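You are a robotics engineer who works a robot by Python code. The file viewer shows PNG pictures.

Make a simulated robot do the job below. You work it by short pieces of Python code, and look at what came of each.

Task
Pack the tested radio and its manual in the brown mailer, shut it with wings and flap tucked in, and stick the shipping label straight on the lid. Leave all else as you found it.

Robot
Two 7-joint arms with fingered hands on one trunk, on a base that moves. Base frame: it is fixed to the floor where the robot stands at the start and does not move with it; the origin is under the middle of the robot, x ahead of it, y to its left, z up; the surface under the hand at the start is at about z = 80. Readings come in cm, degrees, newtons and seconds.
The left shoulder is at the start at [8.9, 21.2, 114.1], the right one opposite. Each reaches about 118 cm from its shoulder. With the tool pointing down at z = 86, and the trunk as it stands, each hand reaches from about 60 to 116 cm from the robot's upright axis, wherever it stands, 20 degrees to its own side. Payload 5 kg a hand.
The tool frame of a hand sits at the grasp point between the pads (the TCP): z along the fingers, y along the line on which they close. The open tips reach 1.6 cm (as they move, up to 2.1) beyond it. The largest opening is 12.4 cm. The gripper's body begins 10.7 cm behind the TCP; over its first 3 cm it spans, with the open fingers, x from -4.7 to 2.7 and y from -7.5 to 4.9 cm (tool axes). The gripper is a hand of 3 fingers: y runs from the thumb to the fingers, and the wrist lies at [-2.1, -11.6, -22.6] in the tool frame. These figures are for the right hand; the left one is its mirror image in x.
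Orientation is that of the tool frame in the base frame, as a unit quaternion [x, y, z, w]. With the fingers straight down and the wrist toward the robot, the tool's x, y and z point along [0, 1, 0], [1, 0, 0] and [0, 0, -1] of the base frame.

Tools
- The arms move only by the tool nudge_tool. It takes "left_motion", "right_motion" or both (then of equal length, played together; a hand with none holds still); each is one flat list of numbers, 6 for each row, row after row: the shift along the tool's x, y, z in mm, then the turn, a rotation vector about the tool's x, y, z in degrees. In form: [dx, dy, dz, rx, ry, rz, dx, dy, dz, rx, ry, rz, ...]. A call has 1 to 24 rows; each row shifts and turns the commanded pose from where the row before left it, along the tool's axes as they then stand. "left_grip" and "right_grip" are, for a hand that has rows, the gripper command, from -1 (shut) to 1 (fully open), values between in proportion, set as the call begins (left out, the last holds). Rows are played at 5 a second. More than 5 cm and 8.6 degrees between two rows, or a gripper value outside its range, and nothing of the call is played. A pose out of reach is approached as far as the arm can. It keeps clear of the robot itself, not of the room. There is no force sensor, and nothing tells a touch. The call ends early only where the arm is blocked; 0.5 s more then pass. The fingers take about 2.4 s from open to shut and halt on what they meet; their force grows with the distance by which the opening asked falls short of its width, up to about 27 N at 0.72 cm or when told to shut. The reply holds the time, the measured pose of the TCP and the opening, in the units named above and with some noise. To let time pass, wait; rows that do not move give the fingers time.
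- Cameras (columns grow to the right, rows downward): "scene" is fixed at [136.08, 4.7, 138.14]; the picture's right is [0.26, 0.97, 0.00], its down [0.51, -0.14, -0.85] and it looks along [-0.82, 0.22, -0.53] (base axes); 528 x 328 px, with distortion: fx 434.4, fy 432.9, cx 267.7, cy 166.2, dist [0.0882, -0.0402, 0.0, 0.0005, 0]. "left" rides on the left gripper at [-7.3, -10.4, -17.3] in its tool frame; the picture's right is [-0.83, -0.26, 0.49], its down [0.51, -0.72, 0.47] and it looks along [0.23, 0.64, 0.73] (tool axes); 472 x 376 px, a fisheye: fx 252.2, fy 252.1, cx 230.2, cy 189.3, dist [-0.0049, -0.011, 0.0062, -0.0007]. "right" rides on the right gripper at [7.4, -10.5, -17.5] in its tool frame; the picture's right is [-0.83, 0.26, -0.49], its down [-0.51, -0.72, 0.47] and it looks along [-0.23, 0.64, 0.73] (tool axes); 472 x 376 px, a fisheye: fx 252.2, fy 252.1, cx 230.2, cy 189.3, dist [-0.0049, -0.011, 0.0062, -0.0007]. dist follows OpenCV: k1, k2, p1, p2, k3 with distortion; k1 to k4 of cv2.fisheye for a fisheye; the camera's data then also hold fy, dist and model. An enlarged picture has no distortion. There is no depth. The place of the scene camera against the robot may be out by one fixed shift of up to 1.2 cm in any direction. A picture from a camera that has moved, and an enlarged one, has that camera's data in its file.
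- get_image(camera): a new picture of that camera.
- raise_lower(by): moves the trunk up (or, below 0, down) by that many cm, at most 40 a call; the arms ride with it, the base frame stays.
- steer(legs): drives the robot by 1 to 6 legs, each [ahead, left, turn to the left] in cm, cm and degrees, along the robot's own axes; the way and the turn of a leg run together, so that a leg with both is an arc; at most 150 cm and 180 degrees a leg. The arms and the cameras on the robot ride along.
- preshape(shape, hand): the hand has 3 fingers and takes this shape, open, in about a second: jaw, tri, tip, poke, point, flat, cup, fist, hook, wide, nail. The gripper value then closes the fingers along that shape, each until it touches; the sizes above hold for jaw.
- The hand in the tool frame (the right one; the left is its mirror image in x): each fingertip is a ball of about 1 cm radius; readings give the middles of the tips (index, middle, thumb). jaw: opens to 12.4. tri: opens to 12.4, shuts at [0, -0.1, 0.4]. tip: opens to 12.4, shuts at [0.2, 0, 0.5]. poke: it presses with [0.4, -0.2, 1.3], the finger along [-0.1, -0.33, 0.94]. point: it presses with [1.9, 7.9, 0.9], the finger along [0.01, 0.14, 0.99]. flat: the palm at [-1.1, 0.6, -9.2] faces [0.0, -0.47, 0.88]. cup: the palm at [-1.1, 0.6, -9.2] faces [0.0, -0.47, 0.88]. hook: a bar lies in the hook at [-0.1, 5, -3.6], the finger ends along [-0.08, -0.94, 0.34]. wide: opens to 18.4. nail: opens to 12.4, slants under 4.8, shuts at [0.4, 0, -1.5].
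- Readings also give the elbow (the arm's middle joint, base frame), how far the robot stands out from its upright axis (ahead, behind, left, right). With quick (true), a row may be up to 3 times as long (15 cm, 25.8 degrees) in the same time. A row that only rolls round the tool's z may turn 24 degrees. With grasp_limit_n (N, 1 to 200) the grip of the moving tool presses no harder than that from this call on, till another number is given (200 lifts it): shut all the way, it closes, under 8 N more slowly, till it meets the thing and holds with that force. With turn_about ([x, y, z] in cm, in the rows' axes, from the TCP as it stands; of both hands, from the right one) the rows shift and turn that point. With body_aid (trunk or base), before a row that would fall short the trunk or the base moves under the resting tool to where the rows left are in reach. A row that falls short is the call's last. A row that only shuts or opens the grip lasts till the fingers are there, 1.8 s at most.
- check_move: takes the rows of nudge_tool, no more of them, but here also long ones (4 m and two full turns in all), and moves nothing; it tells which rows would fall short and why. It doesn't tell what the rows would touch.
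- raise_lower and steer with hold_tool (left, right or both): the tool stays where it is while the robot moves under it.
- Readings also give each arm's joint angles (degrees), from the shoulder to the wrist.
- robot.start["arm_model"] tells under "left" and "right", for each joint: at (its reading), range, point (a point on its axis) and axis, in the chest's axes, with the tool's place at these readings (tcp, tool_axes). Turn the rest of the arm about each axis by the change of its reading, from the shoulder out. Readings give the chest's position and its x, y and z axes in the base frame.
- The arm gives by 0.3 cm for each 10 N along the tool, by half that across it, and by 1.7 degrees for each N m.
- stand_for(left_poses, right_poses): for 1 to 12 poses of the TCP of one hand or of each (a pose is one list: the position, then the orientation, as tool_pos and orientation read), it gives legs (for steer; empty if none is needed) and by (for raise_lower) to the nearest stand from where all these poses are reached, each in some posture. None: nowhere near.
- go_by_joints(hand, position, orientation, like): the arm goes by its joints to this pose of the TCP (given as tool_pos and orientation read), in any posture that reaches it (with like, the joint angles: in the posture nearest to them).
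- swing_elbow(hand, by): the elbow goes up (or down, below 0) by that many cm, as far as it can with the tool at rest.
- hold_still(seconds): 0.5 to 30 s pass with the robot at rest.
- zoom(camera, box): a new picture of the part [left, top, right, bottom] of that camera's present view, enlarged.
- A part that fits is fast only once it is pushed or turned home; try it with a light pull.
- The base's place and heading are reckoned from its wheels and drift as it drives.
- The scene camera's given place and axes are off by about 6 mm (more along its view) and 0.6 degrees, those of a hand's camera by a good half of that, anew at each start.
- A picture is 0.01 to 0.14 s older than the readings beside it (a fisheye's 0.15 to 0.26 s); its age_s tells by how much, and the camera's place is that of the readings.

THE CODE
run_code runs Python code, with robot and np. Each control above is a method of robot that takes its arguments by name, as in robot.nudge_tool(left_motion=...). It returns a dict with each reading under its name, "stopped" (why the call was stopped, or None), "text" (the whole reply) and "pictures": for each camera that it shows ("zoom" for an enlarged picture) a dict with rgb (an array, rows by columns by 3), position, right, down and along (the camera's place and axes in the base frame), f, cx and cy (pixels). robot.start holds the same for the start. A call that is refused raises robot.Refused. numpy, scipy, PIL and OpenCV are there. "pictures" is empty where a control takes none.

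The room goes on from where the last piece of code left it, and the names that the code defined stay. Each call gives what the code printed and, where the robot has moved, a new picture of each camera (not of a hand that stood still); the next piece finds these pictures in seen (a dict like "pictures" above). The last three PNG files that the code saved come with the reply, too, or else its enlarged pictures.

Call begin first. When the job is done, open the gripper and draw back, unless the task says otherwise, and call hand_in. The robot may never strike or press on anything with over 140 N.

Request:
begin()

```text
The code runs in /workdir/runs/start0.
time: 0.0
left_tool_pos: [78.88, 21.17, 99.32]
left_orientation: [0.707, 0.707, 0.0, 0.001]
left_gripper_width: 12.38
left_shape: jaw
left_fingertips: [[-0.91, 7.07, 0.42], [1.59, 7.16, 0.53], [-0.04, -7.15, 0.19]]
left_joint angles: [80.4, 16.9, -11.0, 109.6, 20.3, -115.1, 17.3]
left_elbow: [44.86, 34.4, 85.45]
right_tool_pos: [68.0, -3.17, 99.3]
right_orientation: [0.707, 0.707, 0.0, 0.0]
right_gripper_width: 12.38
right_shape: jaw
right_fingertips: [[0.86, 7.09, 0.44], [-1.61, 7.28, 0.49], [0.01, -7.14, 0.18]]
right_joint angles: [95.7, 26.7, -47.2, 122.3, 40.6, -115.2, 61.4]
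right_elbow: [48.87, -40.35, 95.6]
trunk travel left (down, up): [-33.3, 23.1]
robot x, y, heading: [0.18, 0.24, 0.0]
stands out: [88.5, 28.8, 42.2, 49.4]
chest position: [7.24, -0.03, 115.22]
chest axes: [[0.8347, 0.0, -0.5507], [0.0, 1.0, 0.0], [0.5507, 0.0, 0.8347]]
at 0 s; pictures: scene, right, left
```

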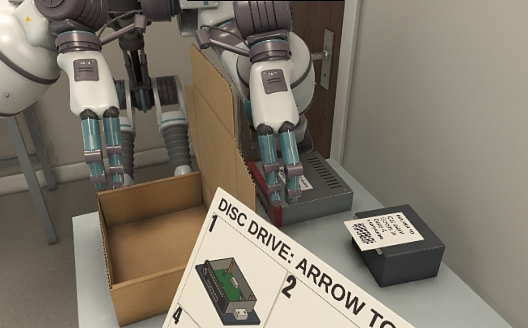

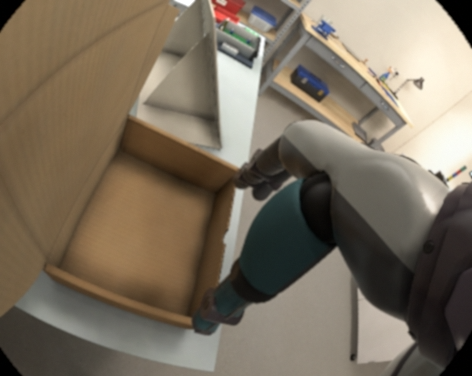

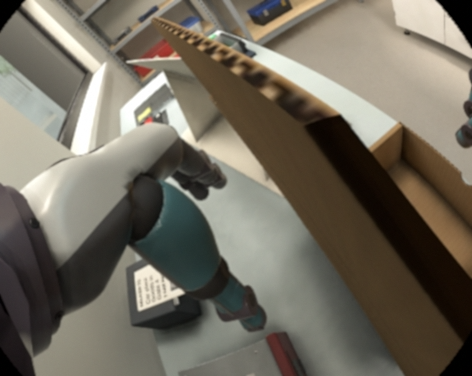

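```python
import json
print({k:v for k,v in robot.start.items() if k not in ('pictures','text')})
for c,p in robot.start['pictures'].items():
    print(c,{k:v for k,v in p.items() if k!='rgb'})
r=robot.zoom(camera='scene',box=[230,120,400,240])
r=robot.zoom(camera='scene',box=[320,180,470,300])
r=robot.zoom(camera='scene',box=[60,20,300,328])
```

```text
{'stopped': None, 'time': 0.0, 'left_tool_pos': [78.88, 21.17, 99.32], 'left_orientation': [0.707, 0.707, 0.0, 0.001], 'left_gripper_width': 12.38, 'left_shape': 'jaw', 'left_fingertips': [[-0.91, 7.07, 0.42], [1.59, 7.16, 0.53], [-0.04, -7.15, 0.19]], 'left_joint angles': [80.4, 16.9, -11.0, 109.6, 20.3, -115.1, 17.3], 'left_elbow': [44.86, 34.4, 85.45], 'right_tool_pos': [68.0, -3.17, 99.3], 'right_orientation': [0.707, 0.707, 0.0, 0.0], 'right_gripper_width': 12.38, 'right_shape': 'jaw', 'right_fingertips': [[0.86, 7.09, 0.44], [-1.61, 7.28, 0.49], [0.01, -7.14, 0.18]], 'right_joint angles': [95.7, 26.7, -47.2, 122.3, 40.6, -115.2, 61.4], 'right_elbow': [48.87, -40.35, 95.6], 'trunk travel left (down, up)': [-33.3, 23.1], 'robot x, y, heading': [0.18, 0.24, 0.0], 'stands out': [88.5, 28.8, 42.2, 49.4], 'chest position': [7.24, -0.03, 115.22], 'chest axes': [[0.8347, 0.0, -0.5507], [0.0, 1.0, 0.0], [0.5507, 0.0, 0.8347]], 'arm_model': {'left': {'at': [80.38, 16.89, -10.96, 109.58, 20.28, -115.14, 17.27], 'range': [[-66.0, 170.0], [-23.0, 147.0], [-147.0, 147.0], [2.0, 144.0], [-164.0, 164.0], [-115.0, 115.0], [-172.0, 172.0]], 'point': [[2.0, 12.79, 0.0], [2.0, 21.17, 0.0], [15.54, 25.34, -2.3], [47.92, 34.42, -4.21], [49.81, 31.38, 9.93], [46.5, 23.31, 38.66], [51.69, 23.31, 36.82]], 'axis': [[0.0, -1.0, 0.0], [0.1671, 0.0, 0.9859], [-0.9434, -0.2905, 0.1599], [0.2494, -0.9394, -0.2351], [0.1102, 0.2687, -0.9569], [-0.0995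, -0.9549, -0.2797], [-0.9421, -0.0001, 0.3354]], 'slides': [False, False, False, False, False, False, False], 'tcp': [68.59, 21.18, 26.21], 'tool_axes': [[-0.0001, 1.0, -0.0001], [0.8348, 0.0002, 0.5505], [0.5505, 0.0, -0.8348]]}, 'right': {'at': [95.68, 26.67, -47.22, 122.32, 40.6, -115.17, 61.35], 'range': [[-66.0, 170.0], [-23.0, 147.0], [-147.0, 147.0], [2.0, 144.0], [-164.0, 164.0], [-115.0, 115.0], [-172.0, 172.0]], 'point': [[2.0, -12.8, 0.0], [2.0, -21.17, 0.0], [14.76, -27.62, 1.27], [45.47, -40.29, 6.78], [45.07, -29.17, 16.2], [37.4, -5.32, 32.76], [42.59, -5.32, 30.91]], 'axis': [[0.0, -1.0, 0.0], [0.099, 0.0, -0.9951], [0.8892, -0.4489, 0.0885], [-0.3761, -0.6069, 0.7002], [-0.2552, 0.7942, 0.5514], [0.2942, -0.4795, 0.8268], [0.9421, 0.0, -0.3352]], 'slides': [False, False, False, False, False, False, False], 'tcp': [59.49, -3.19, 20.31], 'tool_axes': [[0.0, 1.0, 0.0001], [0.8347, -0.0001, 0.5507], [0.5507, 0.0001, -0.8347]]}}}
scene {'position': array([136.08,   4.7 , 138.14]), 'right': array([0.2589, 0.9659, 0.    ]), 'down': array([ 0.5141, -0.1378, -0.8466]), 'along': array([-0.8177,  0.2192, -0.5322]), 'f': 434.4, 'cx': 267.7, 'cy': 166.2, 'fy': 432.9, 'dist': array([ 0.0882, -0.0402,  0.    ,  0.0005,  0.    ]), 'model': 'radial', 'age_s': 0.021}
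right {'position': array([ 57.61,   4.16, 116.97]), 'right': array([ 0.2624, -0.8306,  0.4911]), 'down': array([-0.7214, -0.5069, -0.4718]), 'along': array([ 0.6408, -0.2305, -0.7322]), 'f': 252.2, 'cx': 230.2, 'cy': 189.3, 'fy': 252.1, 'dist': array([-0.0049, -0.011 ,  0.0062, -0.0007]), 'model': 'fisheye', 'age_s': 0.169}
left {'position': array([ 68.49,  13.8 , 116.63]), 'right': array([-0.2624, -0.8293, -0.4933]), 'down': array([-0.7202,  0.5086, -0.4718]), 'along': array([ 0.6423,  0.2315, -0.7308]), 'f': 252.2, 'cx': 230.2, 'cy': 189.3, 'fy': 252.1, 'dist': array([-0.0049, -0.011 ,  0.0062, -0.0007]), 'model': 'fisheye', 'age_s': 0.243}
at 0 s; pictures: 002_zoom.png, 003_zoom.png, 004_zoom.png
```

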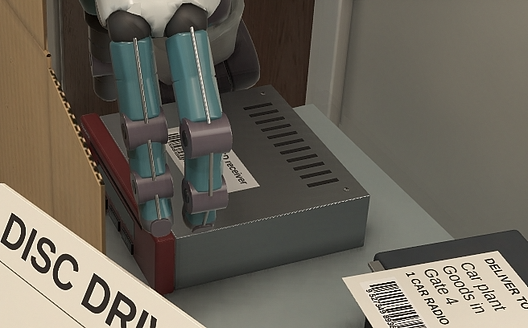

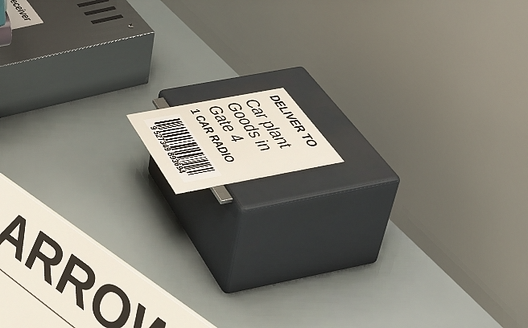

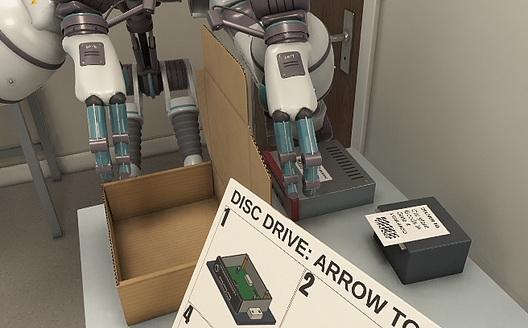

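```python
import numpy as np, cv2
from scipy.spatial.transform import Rotation as Rot, Slerp
from PIL import Image, ImageDraw
np.set_printoptions(precision=2,suppress=True)
S={'last':robot.start}
def upd(r):
    if 'left_tool_pos' in r: S['last']=r
    if r.get('stopped'): print('STOPPED:',r['stopped'])
    return r
def pose(h):
    r=S['last']; return np.array(r[h+'_tool_pos'],float), Rot.from_quat(r[h+'_orientation']).as_matrix()
def ray(p,u,v):
    u=float(u);v=float(v)
    fy=p.get('fy',p['f']); K=np.array([[p['f'],0,p['cx']],[0,fy,p['cy']],[0,0,1.]])
    m=p.get('model'); d=p.get('dist')
    pt=np.array([[[u,v]]],float)
    if m=='fisheye':
        x,y=(u-p['cx'])/p['f'],(v-p['cy'])/fy
        td=np.hypot(x,y); th=td
        for i in range(20):
            th=td/(1+d[0]*th**2+d[1]*th**4+d[2]*th**6+d[3]*th**8)
        s=np.sin(th)/max(td,1e-9)
        w=x*s*np.array(p['right'])+y*s*np.array(p['down'])+np.cos(th)*np.array(p['along'])
        return w/np.linalg.norm(w)
    elif m=='radial' and d is not None: x,y=cv2.undistortPoints(pt,K,np.array(d,float))[0,0]
    else: x,y=(u-p['cx'])/p['f'],(v-p['cy'])/fy
    w=x*np.array(p['right'])+y*np.array(p['down'])+np.array(p['along'])
    return w/np.linalg.norm(w)
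def onz(p,u,v,z,ax=2):
    w=ray(p,u,v); o=np.array(p['position']); return o+w*(z-o[ax])/w[ax]
def proj(p,X):
    X=np.atleast_2d(np.array(X,float))-np.array(p['position'])
    c=np.stack([X@np.array(p['right']),X@np.array(p['down']),X@np.array(p['along'])],1)
    fy=p.get('fy',p['f']); m=p.get('model'); d=p.get('dist')
    if m=='fisheye':
        r=np.hypot(c[:,0],c[:,1]); th=np.arctan2(r,c[:,2]); td=th*(1+d[0]*th**2+d[1]*th**4+d[2]*th**6+d[3]*th**8)
        x,y=c[:,0]/np.maximum(r,1e-9)*td,c[:,1]/np.maximum(r,1e-9)*td
    else:
        x,y=c[:,0]/c[:,2],c[:,1]/c[:,2]
        if m=='radial' and d is not None:
            r2=x*x+y*y; k=1+d[0]*r2+d[1]*r2**2+d[4]*r2**3
            x,y=x*k+2*d[2]*x*y+d[3]*(r2+2*x*x), y*k+d[2]*(r2+2*y*y)+2*d[3]*x*y
    return np.stack([x*p['f']+p['cx'],y*fy+p['cy']],1)
def tri(*obs):
    A=np.zeros((3,3));b=np.zeros(3)
    for p,u,v in obs:
        w=ray(p,u,v); M=np.eye(3)-np.outer(w,w); A+=M; b+=M@np.array(p['position'])
    X=np.linalg.solve(A,b)
    res=[np.linalg.norm((np.eye(3)-np.outer(ray(p,u,v),ray(p,u,v)))@(X-np.array(p['position']))) for p,u,v in obs]
    return X,np.round(res,2)
def save(p,name,scale=2):
    im=Image.fromarray(np.array(p['rgb'],np.uint8)); im=im.resize((im.width*scale,im.height*scale),Image.LANCZOS); im.save(name)
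def pic(c):
    r=robot.get_image(camera=c); return r['pictures'][c]
def zm(c,box):
    r=robot.zoom(camera=c,box=[int(b) for b in box]); return r['pictures']['zoom']
P0=robot.start['pictures']
for c in P0: save(P0[c],c+'0.png')
for n,(u,v) in dict(a=(99,192),b=(113,285),c=(200,173)).items():
    print(n,[onz(P0['scene'],u,v,z) for z in (86,88)])
```

```text
a [array([56.64, -9.6 , 86.  ]), array([59.69, -9.05, 88.  ])]
b [array([83.35, -6.05, 86.  ]), array([85.37, -5.64, 88.  ])]
c [array([54.84, 11.08, 86.  ]), array([57.96, 10.84, 88.  ])]
at 0 s; pictures: scene0.png, right0.png, left0.png
```

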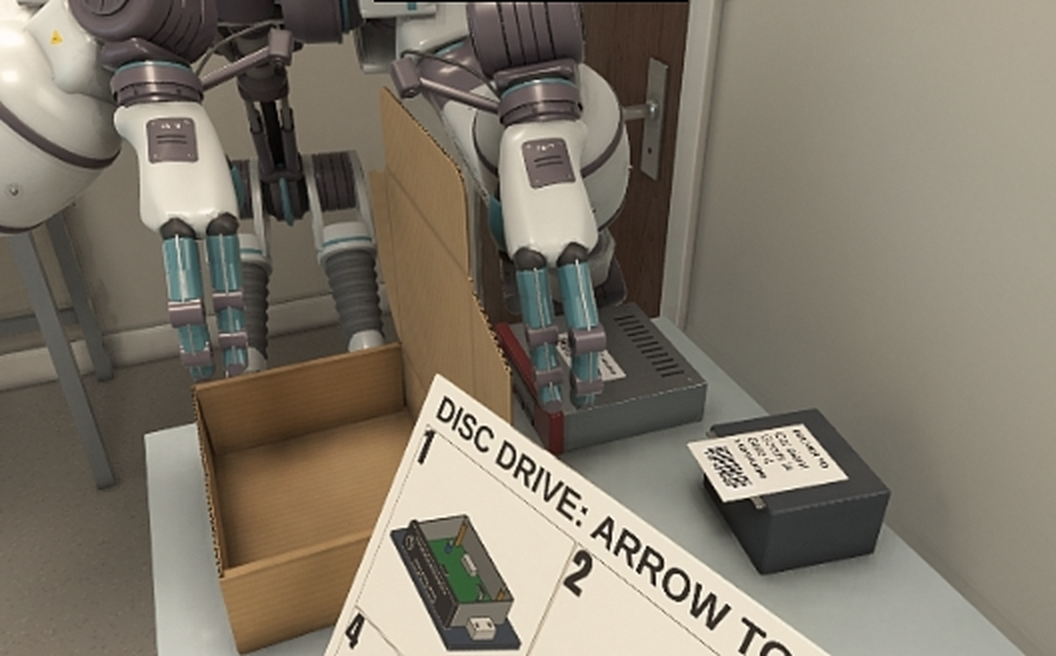

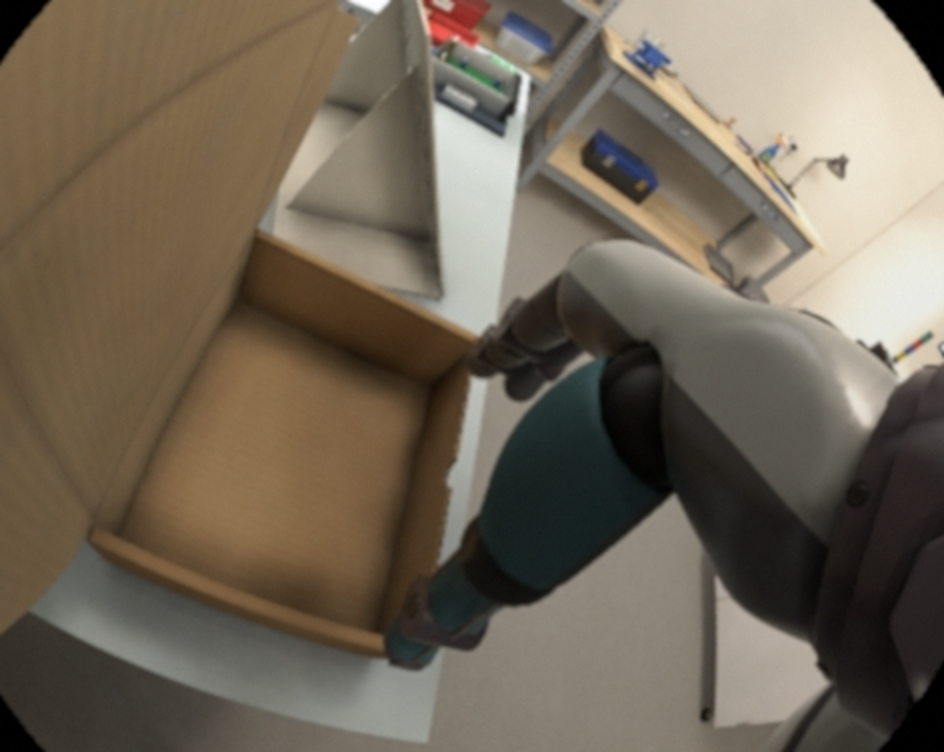

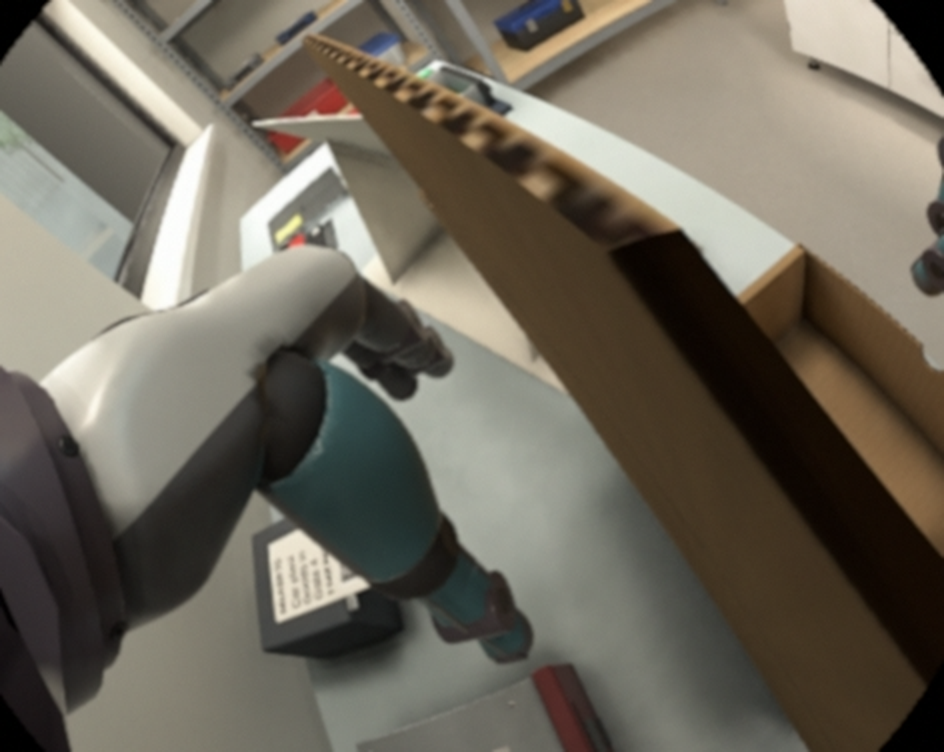

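```python
CMD={}
def sync(h=None):
    for k in ([h] if h else ['left','right']): CMD[k]=pose(k)
sync()
def rows_path(p0,R0,pts,step=3.0,ang=7.0,nmin=None):
    # pts: list of (p,R); returns list of poses
    out=[];p,R=p0,R0
    for (q,Q) in pts:
        q=np.array(q,float)
        a=np.degrees(np.linalg.norm(Rot.from_matrix(R.T@Q).as_rotvec()))
        n=max(1,int(np.ceil(max(np.linalg.norm(q-p)/step,a/ang)-1e-6)),nmin or 1)
        rv=Rot.from_matrix(R.T@Q).as_rotvec()
        for i in range(1,n+1):
            out.append((p+(q-p)*i/n, R@Rot.from_rotvec(rv*i/n).as_matrix()))
        p,R=q,Q
    return out
def to_rows(p,R,poses):
    rows=[]
    for q,Q in poses:
        rows.append(list(R.T@(q-p)*10)+list(np.degrees(Rot.from_matrix(R.T@Q).as_rotvec())))
        p,R=q,Q
    return rows
def flat(rows): return [round(float(x),4) for r in rows for x in r]
def rep(h):
    r=S['last'];p,R=pose(h)
    e=p-CMD[h][0]; ea=np.degrees(Rot.from_matrix(R@CMD[h][1].T).as_rotvec())
    print(h,'t',r['time'],'pos',p,'err',e,'aerr',ea,'w',r[h+'_gripper_width'],'J',r[h+'_joint angles'],'elb',r[h+'_elbow'])
def play(plans,grips=None,quiet=False,**kw):
    # plans: {hand:[poses]}
    n=max(len(v) for v in plans.values())
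    for h in plans:
        plans[h]=list(plans[h])+[plans[h][-1]]*(n-len(plans[h]))
    r=None
    for i in range(0,n,24):
        a=dict(kw)
        for h,ps in plans.items():
            a[h+'_motion']=flat(to_rows(*CMD[h],ps[i:i+24]))
            if grips and grips.get(h) is not None and i==0: a[h+'_grip']=grips[h]
        r=upd(robot.nudge_tool(**a))
        if r.get('stopped'):
            print(r['text'][:700])
            for h in plans: sync(h)
            break
        for h,ps in plans.items(): CMD[h]=ps[min(i+23,n-1)]
    if not quiet:
        for h in plans: rep(h)
    return r
def mv(h,p=None,R=None,d=None,grip=None,step=3.0,ang=7.0,quiet=False,**kw):
    p0,R0=CMD[h]
    q=p0 if p is None else np.array(p,float)
    if d is not None: q=q+np.array(d,float)
    return play({h:rows_path(p0,R0,[(q,R0 if R is None else R)],step,ang)},{h:grip},quiet,**kw)
def path(h,pts,grip=None,step=3.0,ang=7.0,quiet=False,**kw):
    return play({h:rows_path(*CMD[h],pts,step,ang)},{h:grip},quiet,**kw)
def chk(h,pts,step=4.9,ang=8.5):
    rows=to_rows(*CMD[h],[(np.array(p,float),R) for p,R in pts])
    r=robot.check_move(**{h+'_motion':flat(rows)}); print(r['text']); return r
def grip(h,g,**kw):
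    r=upd(robot.nudge_tool(**{h+'_motion':[0]*6,h+'_grip':g},**kw)); print(h,'width',r[h+'_gripper_width'],r[h+'_fingertips']); return r
RD=np.array([[0,1,0],[1,0,0],[0,0,-1.]]).T
def Rz(a): return Rot.from_euler('z',a,degrees=True).as_matrix()
def Ry(a): return Rot.from_euler('y',a,degrees=True).as_matrix()
def Rx(a): return Rot.from_euler('x',a,degrees=True).as_matrix()
pl,Rl=CMD['left'];pr,Rr=CMD['right']
r=play({'left':rows_path(pl,Rl,[(pl+[0,3,18],RD)]),'right':rows_path(pr,Rr,[(pr+[0,-3,18],RD)])})
print(r['text'])
```

```text
STOPPED: stopped in row 5 (left hand): the arm was blocked; the commanded pose is now the measured one
time: 1.4
left_tool_pos: [79.02, 22.48, 106.67]
left_orientation: [0.707, 0.707, -0.001, 0.0]
left_gripper_width: 12.38
left_shape: jaw
left_fingertips: [[-0.91, 7.07, 0.42], [1.59, 7.16, 0.53], [-0.04, -7.15, 0.19]]
left_joint angles: [90.9, 27.0, -19.7, 107.1, 34.9, -115.2, 27.7]
left_elbow: [47.05, 41.82, 93.82]
right_tool_pos: [68.27, -4.4, 106.84]
right_orientation: [0.707, 0.708, -0.001, 0.001]
right_gripper_width: 12.38
right_shape: jaw
right_fingertips: [[0.86, 7.09, 0.44], [-1.61, 7.28, 0.49], [0.01, -7.14, 0.18]]
right_joint angles: [109.3, 31.4, -52.8, 120.3, 53.7, -112.7, 66.8]
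right_elbow: [50.36, -43.73, 106.02]
left joints allow a turn about the tool's z of: [200.0, -140.0]
ri
left t 1.4 pos [ 79.02  22.48 106.67] err [0. 0. 0.] aerr [0. 0. 0.] w 12.38 J [90.9, 27.0, -19.7, 107.1, 34.9, -115.2, 27.7] elb [47.05, 41.82, 93.82]
right t 1.4 pos [ 68.27  -4.4  106.84] err [0. 0. 0.] aerr [0. 0. 0.] w 12.38 J [109.3, 31.4, -52.8, 120.3, 53.7, -112.7, 66.8] elb [50.36, -43.73, 106.02]
time: 1.4
left_tool_pos: [79.02, 22.48, 106.67]
left_orientation: [0.707, 0.707, -0.001, 0.0]
left_gripper_width: 12.38
left_shape: jaw
left_fingertips: [[-0.91, 7.07, 0.42], [1.59, 7.16, 0.53], [-0.04, -7.15, 0.19]]
left_joint angles: [90.9, 27.0, -19.7, 107.1, 34.9, -115.2, 27.7]
left_elbow: [47.05, 41.82, 93.82]
right_tool_pos: [68.27, -4.4, 106.84]
right_orientation: [0.707, 0.708, -0.001, 0.001]
right_gripper_width: 12.38
right_shape: jaw
right_fingertips: [[0.86, 7.09, 0.44], [-1.61, 7.28, 0.49], [0.01, -7.14, 0.18]]
right_joint angles: [109.3, 31.4, -52.8, 120.3, 53.7, -112.7, 66.8]
right_elbow: [50.36, -43.73, 106.02]
left joints allow a turn about the tool's z of: [200.0, -140.0]
right joints allow a turn about the tool's z of: [120.0, -230.0]
trunk travel left (down, up): [-33.3, 23.1]
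robot x, y, heading: [0.2, 0.24, 0.0]
stands out: [88.6, 28.7, 50.7, 52.8]
chest position: [7.34, 0.07, 115.18]
chest axes: [[0.8345, 0.0001, -0.551], [-0.0001, 1.0, 0.0], [0.551, 0.0, 0.8345]]
stopped in row 5 (left hand): the arm was blocked; the commanded pose is now the measured one
at 1 s; pictures: scene, right, left
```

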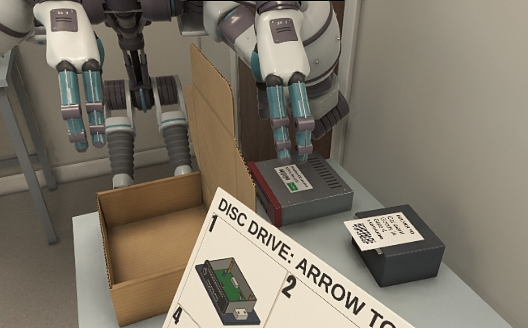

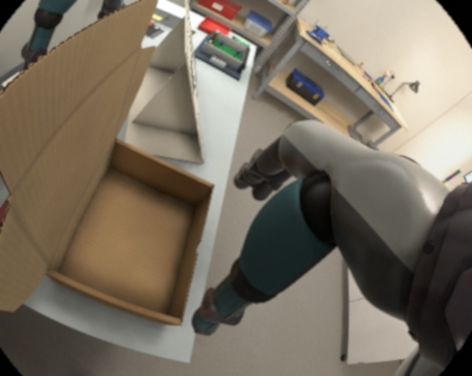

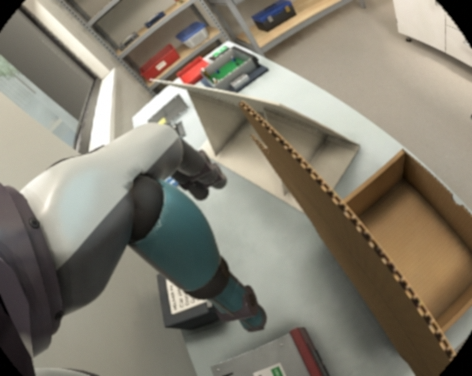

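```python
P1=dict(seen)
z1=zm('scene',[240,140,370,230])
z2=zm('left',[100,20,300,200])
z3=zm('right',[100,0,300,170])
for n,(u,v) in dict(tabL=(335,159),tabL2=(528,328),tabR=(72,217),tabR2=(79,328)).items(): print(n,onz(P1['scene'],u,v,80))
```

```text
tabL [47.86 46.3  80.  ]
tabL2 [102.69  55.28  80.  ]
tabR [ 55.5  -16.06  80.  ]
tabR2 [ 84.96 -11.97  80.  ]
at 1 s; pictures: 007_zoom.png, 008_zoom.png, 009_zoom.png
```

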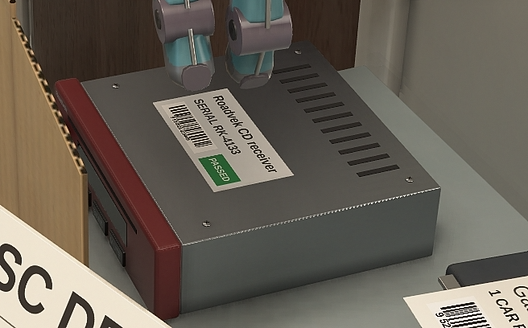

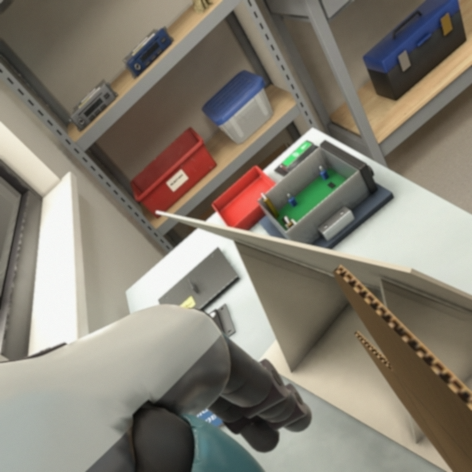

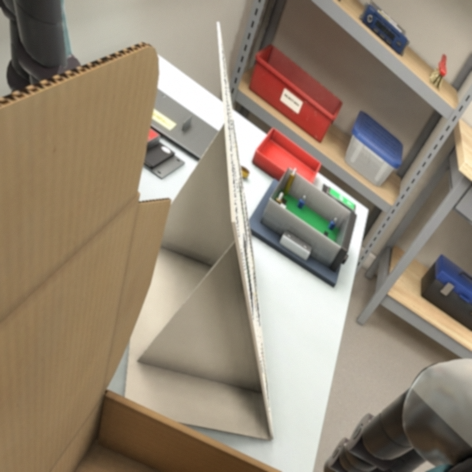

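```python
for n,(u,v) in dict(skirt=(0,197),skirt2=(95,182),leg=(53,243),leg2=(52,188)).items(): print(n,onz(P1['scene'],u,v,0))
for n,(u,v) in dict(cabwheel=(343,360),bench1=(254,100),bench2=(365,150)).items(): print(n,onz(P1['right'],u,v,0))
for n,(u,v) in dict(tabnear=(190,362),tabfar=(257,47),tabmid=(215,205)).items(): print(n,onz(P1['right'],u,v,80))
for n,(u,v) in dict(cabwheel=(411,45),bench=(258,52)).items(): print(n,onz(P1['left'],u,v,0))
print(onz(z2,208,418,80.5), onz(z2,125,290,80), onz(z2,313,127,80))
save(P1['right'],'r.png');save(P1['left'],'l.png')
```

```text
skirt [-83.11 -81.92   0.  ]
skirt2 [-85.07 -35.84   0.  ]
leg [-37.5  -50.78   0.  ]
leg2 [-84.95 -57.55   0.  ]
cabwheel [  80.19 -167.41   -0.  ]
bench1 [286.7  -28.33   0.  ]
bench2 [ 384.7  -224.05    0.  ]
tabnear [ 57.44 -15.34  80.  ]
tabfar [192.57   1.74  80.  ]
tabmid [90.26 -9.34 80.  ]
cabwheel [ 208.81 -136.84    0.  ]
bench [325.28 -28.72   0.  ]
[121.21  45.2   80.5 ] [182.39  64.57  80.  ] [188.55   4.38  80.  ]
at 1 s; pictures: r.png, l.png
```

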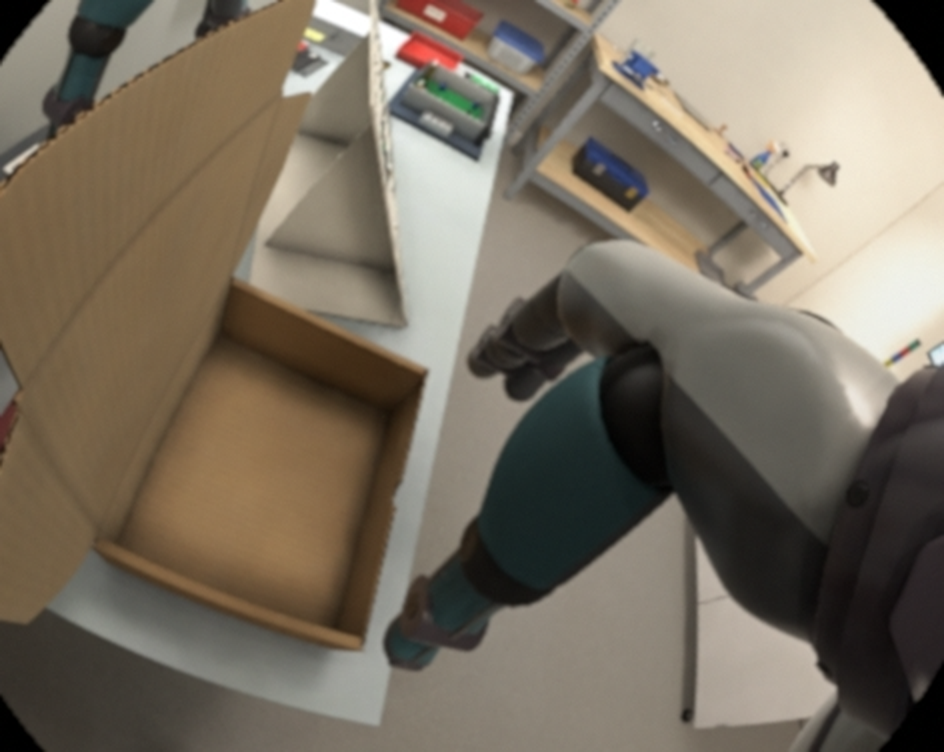

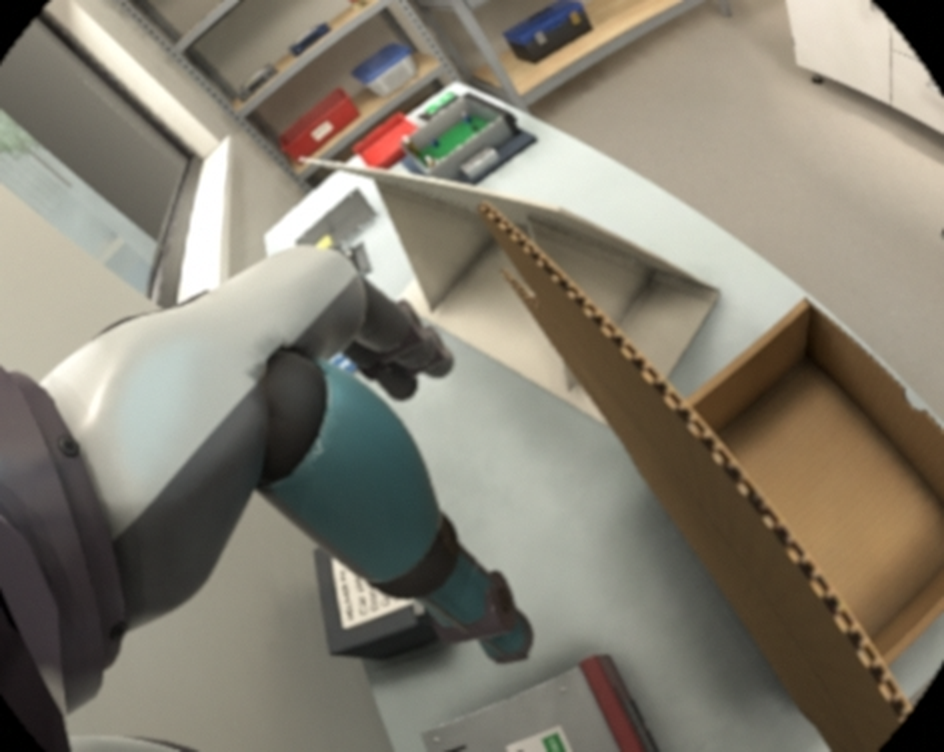

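```python
print('flap far top',tri((z3,150,45),(z2,342,268),(P1['scene'],230,84)))
print('sign top far',tri((z3,218,22),(z2,157,212)))
print('sign top near',tri((z3,235,230),(z2,412,270),(P1['scene'],218,187)))
print('box far front top',tri((P1['right'],213,186),(P1['left'],403,151),(P1['scene'],110,286)))
print('box near front top',tri((P1['right'],181,323),(P0['right'],193,328),(P1['scene'],96,192)))
print('box near back top',tri((P1['right'],50,272),(P0['right'],46,268),(P1['scene'],201,172)))
print('box far back top',tri((P1['right'],117,140),(P0['right'],129,116),(P1['left'],344,202)))
print('box far front bottom',onz(P1['scene'],121,326,80))
z4=zm('scene',[150,20,290,230])
```

```text
flap far top (array([ 80.96,  14.4 , 116.07]), array([0.47, 0.63, 0.25]))
sign top far (array([133.49,  31.43, 104.68]), array([0.6, 0.6]))
sign top near (array([ 90.89,  10.76, 106.4 ]), array([0.59, 1.  , 0.48]))
box far front top (array([87.15, -4.82, 88.96]), array([0.37, 1.42, 1.07]))
box near front top (array([61.97, -7.96, 89.09]), array([0.74, 1.83, 1.29]))
box near back top (array([59.9 , 10.86, 89.45]), array([0.4 , 0.36, 0.05]))
box far back top (array([81.11, 12.05, 94.09]), array([0.48, 1.6 , 2.06]))
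box far front bottom [86.38 -5.77 80.  ]
at 1 s; pictures: 010_zoom.png
```

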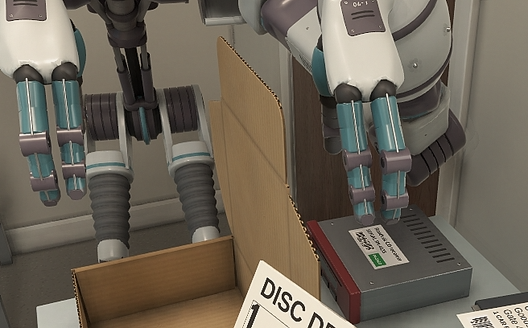

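```python
WR={'right':np.array([-2.1,-11.6,-22.6]),'left':np.array([2.1,-11.6,-22.6])}
def about_wrist(h,Rn,d=(0,0,0),n=6):
    p,R=CMD[h]; w=p+R@WR[h]; out=[]
    rv=Rot.from_matrix(Rn@R.T).as_rotvec()
    for i in range(1,n+1):
        Q=Rot.from_rotvec(rv*i/n).as_matrix()@R
        out.append((w+np.array(d)*i/n-Q@WR[h],Q))
    return out
r=play({'left':about_wrist('left',Ry(-35)@RD,(2,0,-2),7),'right':about_wrist('right',Ry(-35)@RD,(5,-6,-2),7)})
print(r['stands out'])
```

```text
STOPPED: stopped in row 2 (left hand): the arm was blocked; the commanded pose is now the measured one
time: 2.1
left_tool_pos: [79.29, 21.94, 106.72]
left_orientation: [0.708, 0.706, 0.005, 0.003]
left_gripper_width: 12.39
left_shape: jaw
left_fingertips: [[-0.91, 7.07, 0.42], [1.59, 7.16, 0.53], [-0.04, -7.15, 0.19]]
left_joint angles: [91.0, 27.1, -20.3, 107.0, 34.9, -114.2, 27.9]
left_elbow: [47.23, 41.98, 94.08]
right_tool_pos: [68.53, -4.64, 107.01]
right_orientation: [0.707, 0.707, 0.007, 0.009]
right_gripper_width: 12.42
right_shape: jaw
right_fingertips: [[0.86, 7.09, 0.44], [-1.61, 7.28, 0.49], [0.01, -7.14, 0.18]]
right_joint angles: [110.0, 32.0, -53.9, 120.4, 53.2, -111.5, 67.0]
right_elbow: [50.09, -44.5, 106.64]
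left joints allow a turn about the tool's z of: [200.0, -140.0]
ri
left t 2.1 pos [ 79.29  21.94 106.72] err [0. 0. 0.] aerr [0. 0. 0.] w 12.39 J [91.0, 27.1, -20.3, 107.0, 34.9, -114.2, 27.9] elb [47.23, 41.98, 94.08]
right t 2.1 pos [ 68.53  -4.64 107.01] err [0. 0. 0.] aerr [0. 0. 0.] w 12.42 J [110.0, 32.0, -53.9, 120.4, 53.2, -111.5, 67.0] elb [50.09, -44.5, 106.64]
[88.8, 28.8, 50.7, 53.3]
at 2 s; pictures: scene, left
```

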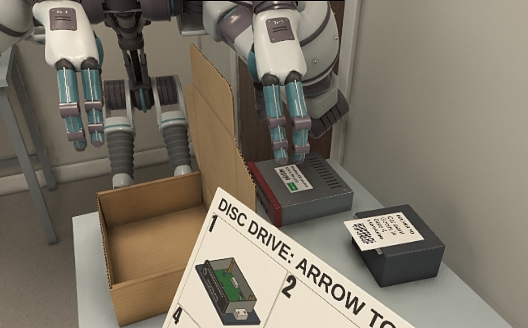

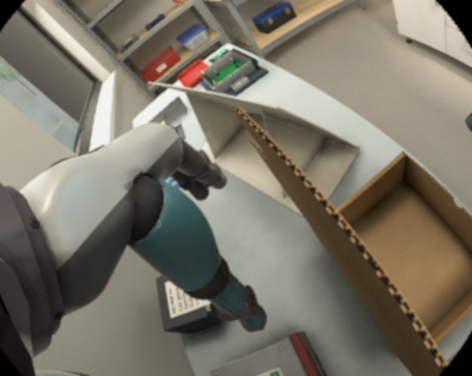

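```python
r=upd(robot.steer(legs=[[-1,-2.0,0]])); sync(); print(r['robot x, y, heading'],r['stands out']); rep('left')
r=upd(robot.swing_elbow(hand='left',by=-6)); sync(); print(r['text'])
```

```text
[-1.13, -2.12, -0.1] [88.8, 28.8, 50.8, 53.1]
left t 3.5 pos [ 78.39  19.84 106.58] err [0. 0. 0.] aerr [0. 0. 0.] w 12.39 J [90.9, 27.1, -20.2, 107.1, 34.9, -114.1, 27.9] elb [46.3, 39.82, 93.99]
time: 4.2
left_tool_pos: [78.39, 19.83, 106.59]
left_orientation: [0.709, 0.705, 0.003, 0.005]
left_gripper_width: 12.39
left_shape: jaw
left_fingertips: [[-0.91, 7.07, 0.42], [1.59, 7.16, 0.53], [-0.04, -7.15, 0.19]]
left_joint angles: [90.2, 25.5, -18.5, 107.1, 33.1, -115.1, 26.3]
left_elbow: [46.36, 38.75, 93.37]
left hand out of reach, approached as far as the arm can: row 1
right_tool_pos: [67.59, -6.56, 106.75]
right_orientation: [0.707, 0.707, 0.005, 0.01]
right_gripper_width: 12.42
right_shape: jaw
right_fingertips: [[0.86, 7.09, 0.44], [-1.61, 7.28, 0.49], [0.01, -7.14, 0.18]]
right_joint angles: [109.9, 32.0, -53.9, 120.5, 53.1, -111.5, 67.0]
right_elbow: [49.15, -45.93, 106.26]
trunk travel left (down, up): [-33.4, 22.9]
robot x, y, heading: [-1.13, -2.12, -0.1]
stands out: [88.8, 28.7, 49.5, 53.2]
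chest position: [6.31, -2.14, 115.32]
chest axes: [[0.8354, -0.0007, -0.5497], [0.001, 1.0, 0.0002], [0.5497, -0.0007, 0.8354]]
at 4 s; pictures: scene, right, left
```

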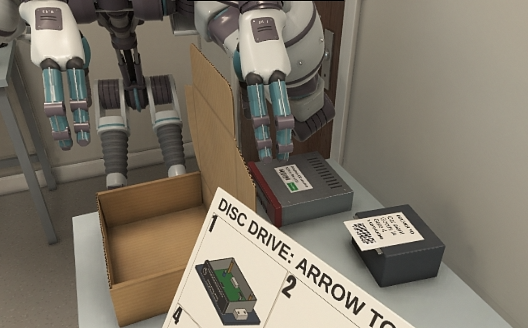

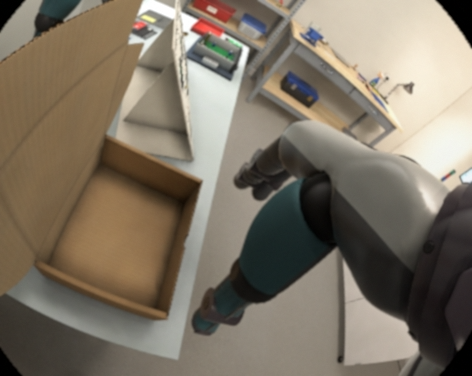

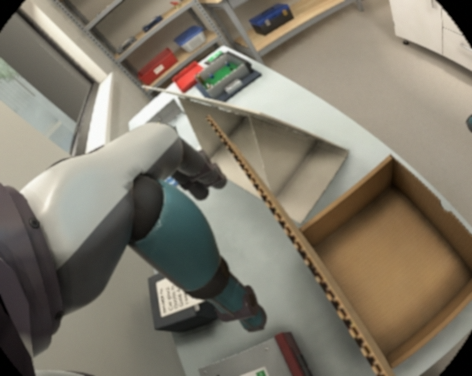

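```python
for i in range(4):
    r=upd(robot.raise_lower(by=4)); sync(); print(r['stands out'],r['chest position'],r['chest axes'][0]); rep('left')
    if r['stopped'] or r['stands out'][2]>51: break
```

```text
[88.8, 27.9, 48.9, 51.0] [5.56, -1.96, 118.85] [0.8533, -0.0009, -0.5214]
left t 5.3 pos [ 78.32  19.86 110.54] err [0. 0. 0.] aerr [0. 0. 0.] w 12.39 J [88.8, 24.7, -18.2, 106.0, 32.3, -115.3, 25.4] elb [46.22, 37.85, 97.44]
[88.9, 26.6, 48.0, 50.6] [5.05, -1.98, 122.66] [0.8752, -0.0009, -0.4837]
left t 6.4 pos [ 78.45  19.88 114.48] err [0. 0. 0.] aerr [0. 0. 0.] w 12.39 J [86.5, 23.7, -17.5, 104.9, 31.0, -115.2, 24.0] elb [45.93, 37.53, 100.92]
[88.9, 26.0, 46.8, 50.0] [4.07, -2.05, 126.81] [0.9032, -0.0009, -0.4292]
left t 7.5 pos [ 78.45  19.91 118.56] err [0. 0. 0.] aerr [0. 0. 0.] w 12.39 J [82.7, 22.1, -16.3, 103.5, 29.0, -114.7, 22.2] elb [45.15, 36.07, 104.62]
[88.9, 26.0, 45.5, 49.0] [2.65, -2.05, 131.14] [0.9355, -0.001, -0.3533]
left t 8.7 pos [ 78.49  19.89 122.67] err [0. 0. 0.] aerr [0. 0. 0.] w 12.39 J [77.8, 20.6, -15.4, 101.4, 27.0, -113.6, 20.1] elb [43.84, 34.97, 108.79]
at 9 s; pictures: scene, right, left
```

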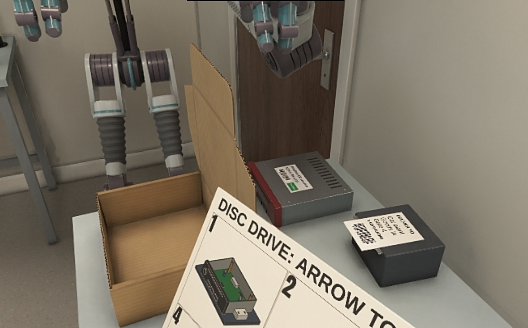

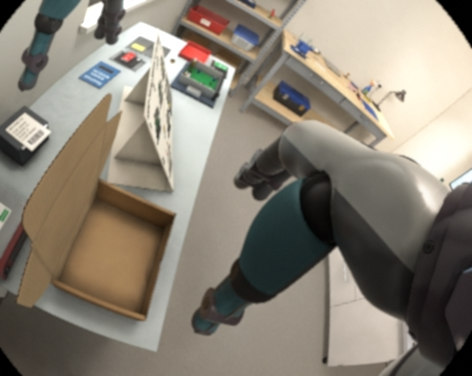

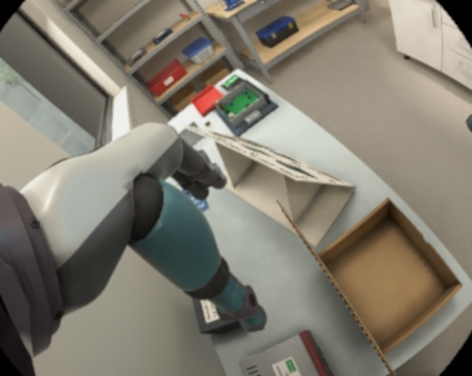

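```python
P2=dict(seen)
za=zm('right',[60,20,170,110])
zb=zm('right',[0,80,200,340])
zc=zm('left',[260,170,472,376])
```

```text
at 9 s; pictures: 021_zoom.png, 022_zoom.png, 023_zoom.png
```

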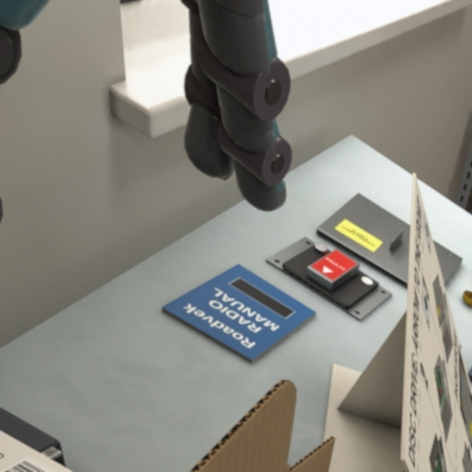

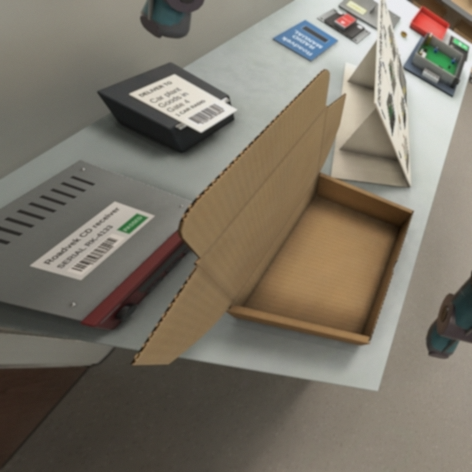

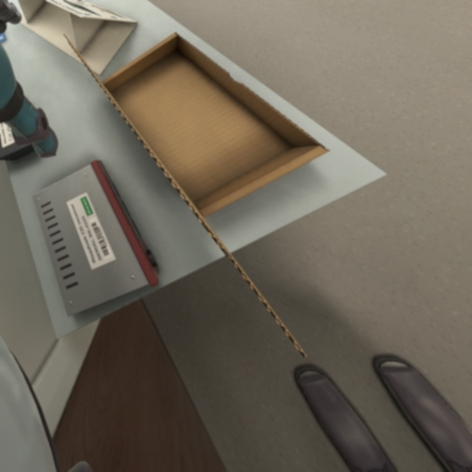

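```python
print({k:v for k,v in za.items() if k!='rgb'})
M=np.array([onz(za,u,v,80.4) for u,v in [(162,305),(238,265),(315,312),(251,361)]]);print(M,[np.linalg.norm(M[i]-M[i-1]) for i in range(4)])
zs=zm('scene',[240,140,370,230])
print('table corner',tri((zb,379,390),(zc,386,174)), tri((zb,379,390),(zc,386,174),(P2['scene'],72,217)))
print('box ff',tri((zb,414,212),(zc,177,33)))
print('box nf',tri((zb,369,342),(zc,329,150)))
print('box nb',tri((zb,229,311),(zc,203,215)))
print('box fb',tri((zb,320,174),(zc,102,83)))
print('wing near tip',tri((zb,134,364),(zc,305,356)))
print('wing far tip',tri((zb,346,93),(zc,64,33)))
print('radio screws',tri((zb,73,304),(zc,133,277),(zs,115,86)),tri((zb,157,190),(zc,87,175),(zs,206,223)),tri((zb,83,168),(zc,42,197),(zs,409,179)))
print('sign', [onz(zb,u,v,80.2) for u,v in [(411,186),(333,178),(346,63)]], tri((za,415,174),(z2,157,212),(z3,218,22)))
print('sill',tri((za,151,117),(z2,73,173)))
```

```text
{'position': array([ 56.92,   0.73, 140.12]), 'right': array([ 0.25, -0.83,  0.5 ]), 'down': array([-0.71, -0.51, -0.48]), 'along': array([ 0.66, -0.23, -0.72]), 'f': 619.0, 'cx': 628.1, 'cy': 651.2, 'age_s': 0.188}
[[119.67  49.73  80.4 ]
 [133.95  50.35  80.4 ]
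 [134.83  40.14  80.4 ]
 [119.79  39.06  80.4 ]] [np.float64(10.67563025712982), np.float64(14.291122160122455), np.float64(10.253891745536091), np.float64(15.073155378665383)]
table corner (array([ 57.45, -16.93,  73.41]), array([0.44, 0.44])) (array([ 57.9 , -14.69,  81.13]), array([0.53, 1.45, 0.95]))
box ff (array([89.54, -5.61, 85.31]), array([0.56, 0.56]))
box nf (array([63.02, -9.19, 84.51]), array([0.25, 0.25]))
box nb (array([60.22, 11.9 , 84.49]), array([0.08, 0.08]))
box fb (array([86.5 , 15.41, 85.76]), array([0.4, 0.4]))
wing near tip (array([ 53.64,  11.29, 102.76]), array([0.01, 0.01]))
wing far tip (array([ 92.27,  16.16, 104.4 ]), array([0.3, 0.3]))
radio screws (array([55.77, 25.83, 86.62]), array([0.4 , 0.82, 0.47])) (array([70.45, 27.86, 87.54]), array([2.05, 0.52, 1.55])) (array([69.54, 38.93, 86.58]), array([0.19, 0.21, 0.03]))
sign [array([99.79, -2.71, 80.2 ]), array([90.57, 13.9 , 80.2 ]), array([127.89,  33.08,  80.2 ])] (array([134.32,  31.64, 104.44]), array([0.11, 0.62, 0.58]))
sill (array([ 83.71,  20.77, 122.3 ]), array([1.25, 1.25]))
at 9 s; pictures: 024_zoom.png
```

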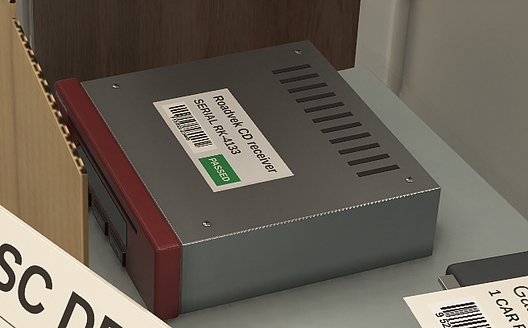

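```python
B=[onz(zs,u,v,80) for u,v in [(181,318),(432,255),(163,320)]];print(B, np.linalg.norm(B[0]-B[1]))
for z in (84.5,85,85.5,86):
    T=np.array([onz(zs,u,v,z) for u,v in [(183,245),(440,187),(308,40),(77,82)]]);print(z,T[:,:2].ravel(),[round(np.linalg.norm(T[i]-T[i-1]),2) for i in range(4)])
for i in range(4):
    p=pic('right'); print(np.round(p['position'],3).tolist(),np.round(p['along'],4).tolist(),np.round(p['right'],4).tolist())
AM=robot.start['arm_model']
def fk(h,q):
    m=AM[h]; R=np.eye(3); t=np.zeros(3); pts=[];axs=[]
    for i in range(7):
        a=np.array(m['axis'][i]);a=a/np.linalg.norm(a);c=np.array(m['point'][i])
        pts.append(R@c+t);axs.append(R@a)
        Ri=Rot.from_rotvec(a*np.radians(q[i]-m['at'][i])).as_matrix()
        t=R@(c-Ri@c)+t; R=R@Ri
    return R@np.array(m['tcp'])+t, R@np.array(m['tool_axes']).T, np.array(pts), np.array(axs)
def chest():
    r=S['last']; return np.array(r['chest position']), np.array(r['chest axes']).T
for h in ('left','right'):
    c,C=chest(); p,R,pts,ax=fk(h,S['last'][h+'_joint angles']); print(h,C@p+c,pose(h)[0],(pts@C.T+c).round(1).tolist(),S['last'][h+'_elbow'])
```

```text
[array([70.27, 25.38, 80.  ]), array([68.62, 41.45, 80.  ]), array([70.17, 24.36, 80.  ])] 16.152377917658765
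84.5 [69.44 25.66 68.03 41.73 49.97 40.29 51.19 23.99] [np.float64(18.33), np.float64(16.12), np.float64(18.11), np.float64(16.35)]
85 [70.06 25.47 68.66 41.38 50.78 39.96 51.98 23.81] [np.float64(18.16), np.float64(15.97), np.float64(17.94), np.float64(16.19)]
85.5 [70.68 25.27 69.29 41.04 51.58 39.62 52.77 23.63] [np.float64(17.98), np.float64(15.82), np.float64(17.77), np.float64(16.04)]
86 [71.3  25.08 69.93 40.69 52.38 39.29 53.57 23.45] [np.float64(17.81), np.float64(15.67), np.float64(17.6), np.float64(15.89)]
[56.92, 0.73, 140.12] [0.6573, -0.2335, -0.7165] [0.2524, -0.8276, 0.5013]
[56.92, 0.73, 140.12] [0.6573, -0.2335, -0.7165] [0.2524, -0.8276, 0.5013]
[56.92, 0.73, 140.12] [0.6573, -0.2335, -0.7165] [0.2524, -0.8276, 0.5013]
[56.92, 0.73, 140.12] [0.6573, -0.2335, -0.7165] [0.2524, -0.8276, 0.5013]
left [ 78.52  19.87 122.47] [ 78.49  19.89 122.67] [[4.5, 10.7, 130.4], [4.5, 19.1, 130.4], [15.8, 24.2, 123.1], [44.3, 35.0, 108.8], [53.7, 31.6, 119.5], [66.7, 22.2, 144.9], [70.1, 22.2, 140.5]] [43.84, 34.97, 108.79]
right [ 67.69  -6.59 122.77] [ 67.71  -6.6  122.75] [[4.5, -14.9, 130.4], [4.5, -23.2, 130.4], [16.6, -29.6, 125.9], [46.6, -42.0, 117.3], [51.9, -31.7, 126.1], [55.6, -8.7, 145.1], [59.0, -8.7, 140.7]] [46.52, -42.16, 117.41]
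at 9 s; pictures: none, as the robot has not moved
```

```python
import pickle
def zoom_at(c,X,half,p=None):
    # enlarged picture about world point X, half = half-size in cm
    if p is None: p=pic(c)
    X=np.array(X,float); uv=proj(p,X)[0]; d=np.linalg.norm(X-p['position'])
    s=max(p['f']*half/d,20)
    H,W=p['rgb'].shape[:2]
    box=[max(0,uv[0]-s),max(0,uv[1]-s),min(W,uv[0]+s),min(H,uv[1]+s)]
    if box[2]-box[0]<10 or box[3]-box[1]<10: return None
    z=zm(c,box); z['cam']=c
    if c!='scene': z['tool']=pose(c)
    return z
def ortho(p,x0,x1,y0,y1,z,res=20,M=None):
    xs=np.arange(x0,x1,1/res);ys=np.arange(y1,y0,-1/res)
    X,Y=np.meshgrid(xs,ys); Pw=np.stack([X.ravel(),Y.ravel(),np.full(X.size,z)],1)
    if M is not None: Pw=Pw@M[1].T+M[0]
    uv=proj(p,Pw).astype(np.float32)
    return cv2.remap(np.array(p['rgb'],np.uint8),uv[:,0].reshape(X.shape),uv[:,1].reshape(X.shape),cv2.INTER_CUBIC)
def ik(h,p,R,q0,chestpose=None,wq=0.002):
    from scipy.optimize import least_squares
    c,C=chestpose or chest(); pl=C.T@(np.array(p)-c); Rl=C.T@R
    rg=np.array(AM[h]['range'])
    def f(q):
        a,A,_,_=fk(h,q); return np.r_[a-pl,np.degrees(Rot.from_matrix(A@Rl.T).as_rotvec())*0.5,wq*(q-q0)]
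    s=least_squares(f,np.clip(q0,rg[:,0]+.1,rg[:,1]-.1),bounds=(rg[:,0],rg[:,1]))
    return s.x,np.linalg.norm(s.fun[:6])
for pts in ([([72,-10,124],Rz(35)@RD)],[([85,-12,124],Rz(80)@RD)],[([72,-8,124],Rz(0)@Ry(25)@RD)]):
    chk('right',pts)
```

```text
every row is in reach
right fingertips at the last pose, as now bent (base frame): [[77.1, -5.2, 123.7], [78.6, -7.2, 123.6], [65.9, -14.1, 124.0]]
every row is in reach
right fingertips at the last pose, as now bent (base frame): [[85.2, -4.9, 123.7], [87.6, -5.2, 123.6], [83.5, -19.1, 123.9]]
every row is in reach
right fingertips at the last pose, as now bent (base frame): [[78.1, -7.1, 120.8], [78.1, -9.6, 120.6], [65.2, -8.0, 127.0]]
at 9 s; pictures: scene
```

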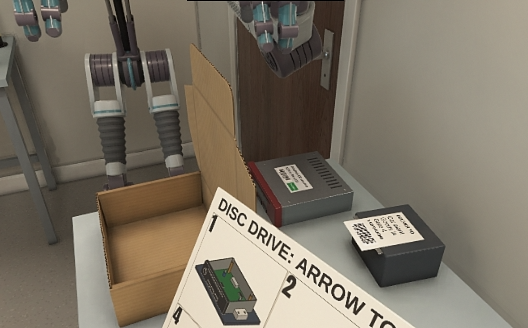

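```python
VIEWS=[]
TG={'box':([74,2,86],17),'radio':([61,32,85],13),'label':([84,36,88],9),'manual':([127,45,80],10)}
def capture(c,names=TG):
    robot.hold_still(seconds=0.6)
    upd(robot.hold_still(seconds=0.5))
    p=pic(c); p['cam']=c; p['tool']=pose(c); d={'raw':p,'cam':c}
    for n in names:
        X,hf=TG[n]; uv=proj(p,X)[0]
        w=np.array(X)-p['position']; ang=np.degrees(np.arccos(w@p['along']/np.linalg.norm(w)))
        if 10<uv[0]<462 and 10<uv[1]<366 and ang<58: d[n]=zoom_at(c,X,hf,p)
    VIEWS.append(d); print(len(VIEWS)-1,c,p['position'],[k for k in d if k not in('raw','cam')]); return d
def sheet(ps,name,cols=3,size=472):
    ps=[p for p in ps if p is not None]
    rows=(len(ps)+cols-1)//cols
    im=Image.new('RGB',(cols*size,rows*size))
    for i,p in enumerate(ps):
        a=p['rgb'] if isinstance(p,dict) else p
        im.paste(Image.fromarray(np.array(a,np.uint8)),((i%cols)*size,(i//cols)*size))
    im.save(name)
capture('right')
mv('right',[80,-12,123],Rz(35)@Ry(15)@RD); capture('right')
mv('right',[85,-14,123],Rz(75)@RD); capture('right')
sheet([v.get('box') for v in VIEWS]+[v['raw'] for v in VIEWS],'s.png')
```

```text
0 right [ 56.62   0.71 140.14] ['box', 'label', 'manual']
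right t 11.4 pos [ 79.86 -12.08 123.11] err [-0.14 -0.08  0.11] aerr [0.04 0.11 0.2 ] w 12.42 J [99.8, 25.7, -49.3, 80.6, 68.0, -101.4, 9.3] elb [47.96, -41.27, 124.78]
1 right [ 70.98  -9.38 142.95] ['box', 'radio', 'label', 'manual']
right t 14.3 pos [ 84.97 -13.84 123.2 ] err [-0.03  0.16  0.2 ] aerr [ 0.11 -0.01  0.05] w 12.42 J [98.2, 24.1, -41.9, 65.7, 84.5, -94.7, -39.0] elb [48.56, -40.61, 124.01]
2 right [ 75.08 -22.33 140.73] ['box', 'radio', 'label', 'manual']
at 15 s; pictures: scene, right, s.png
```

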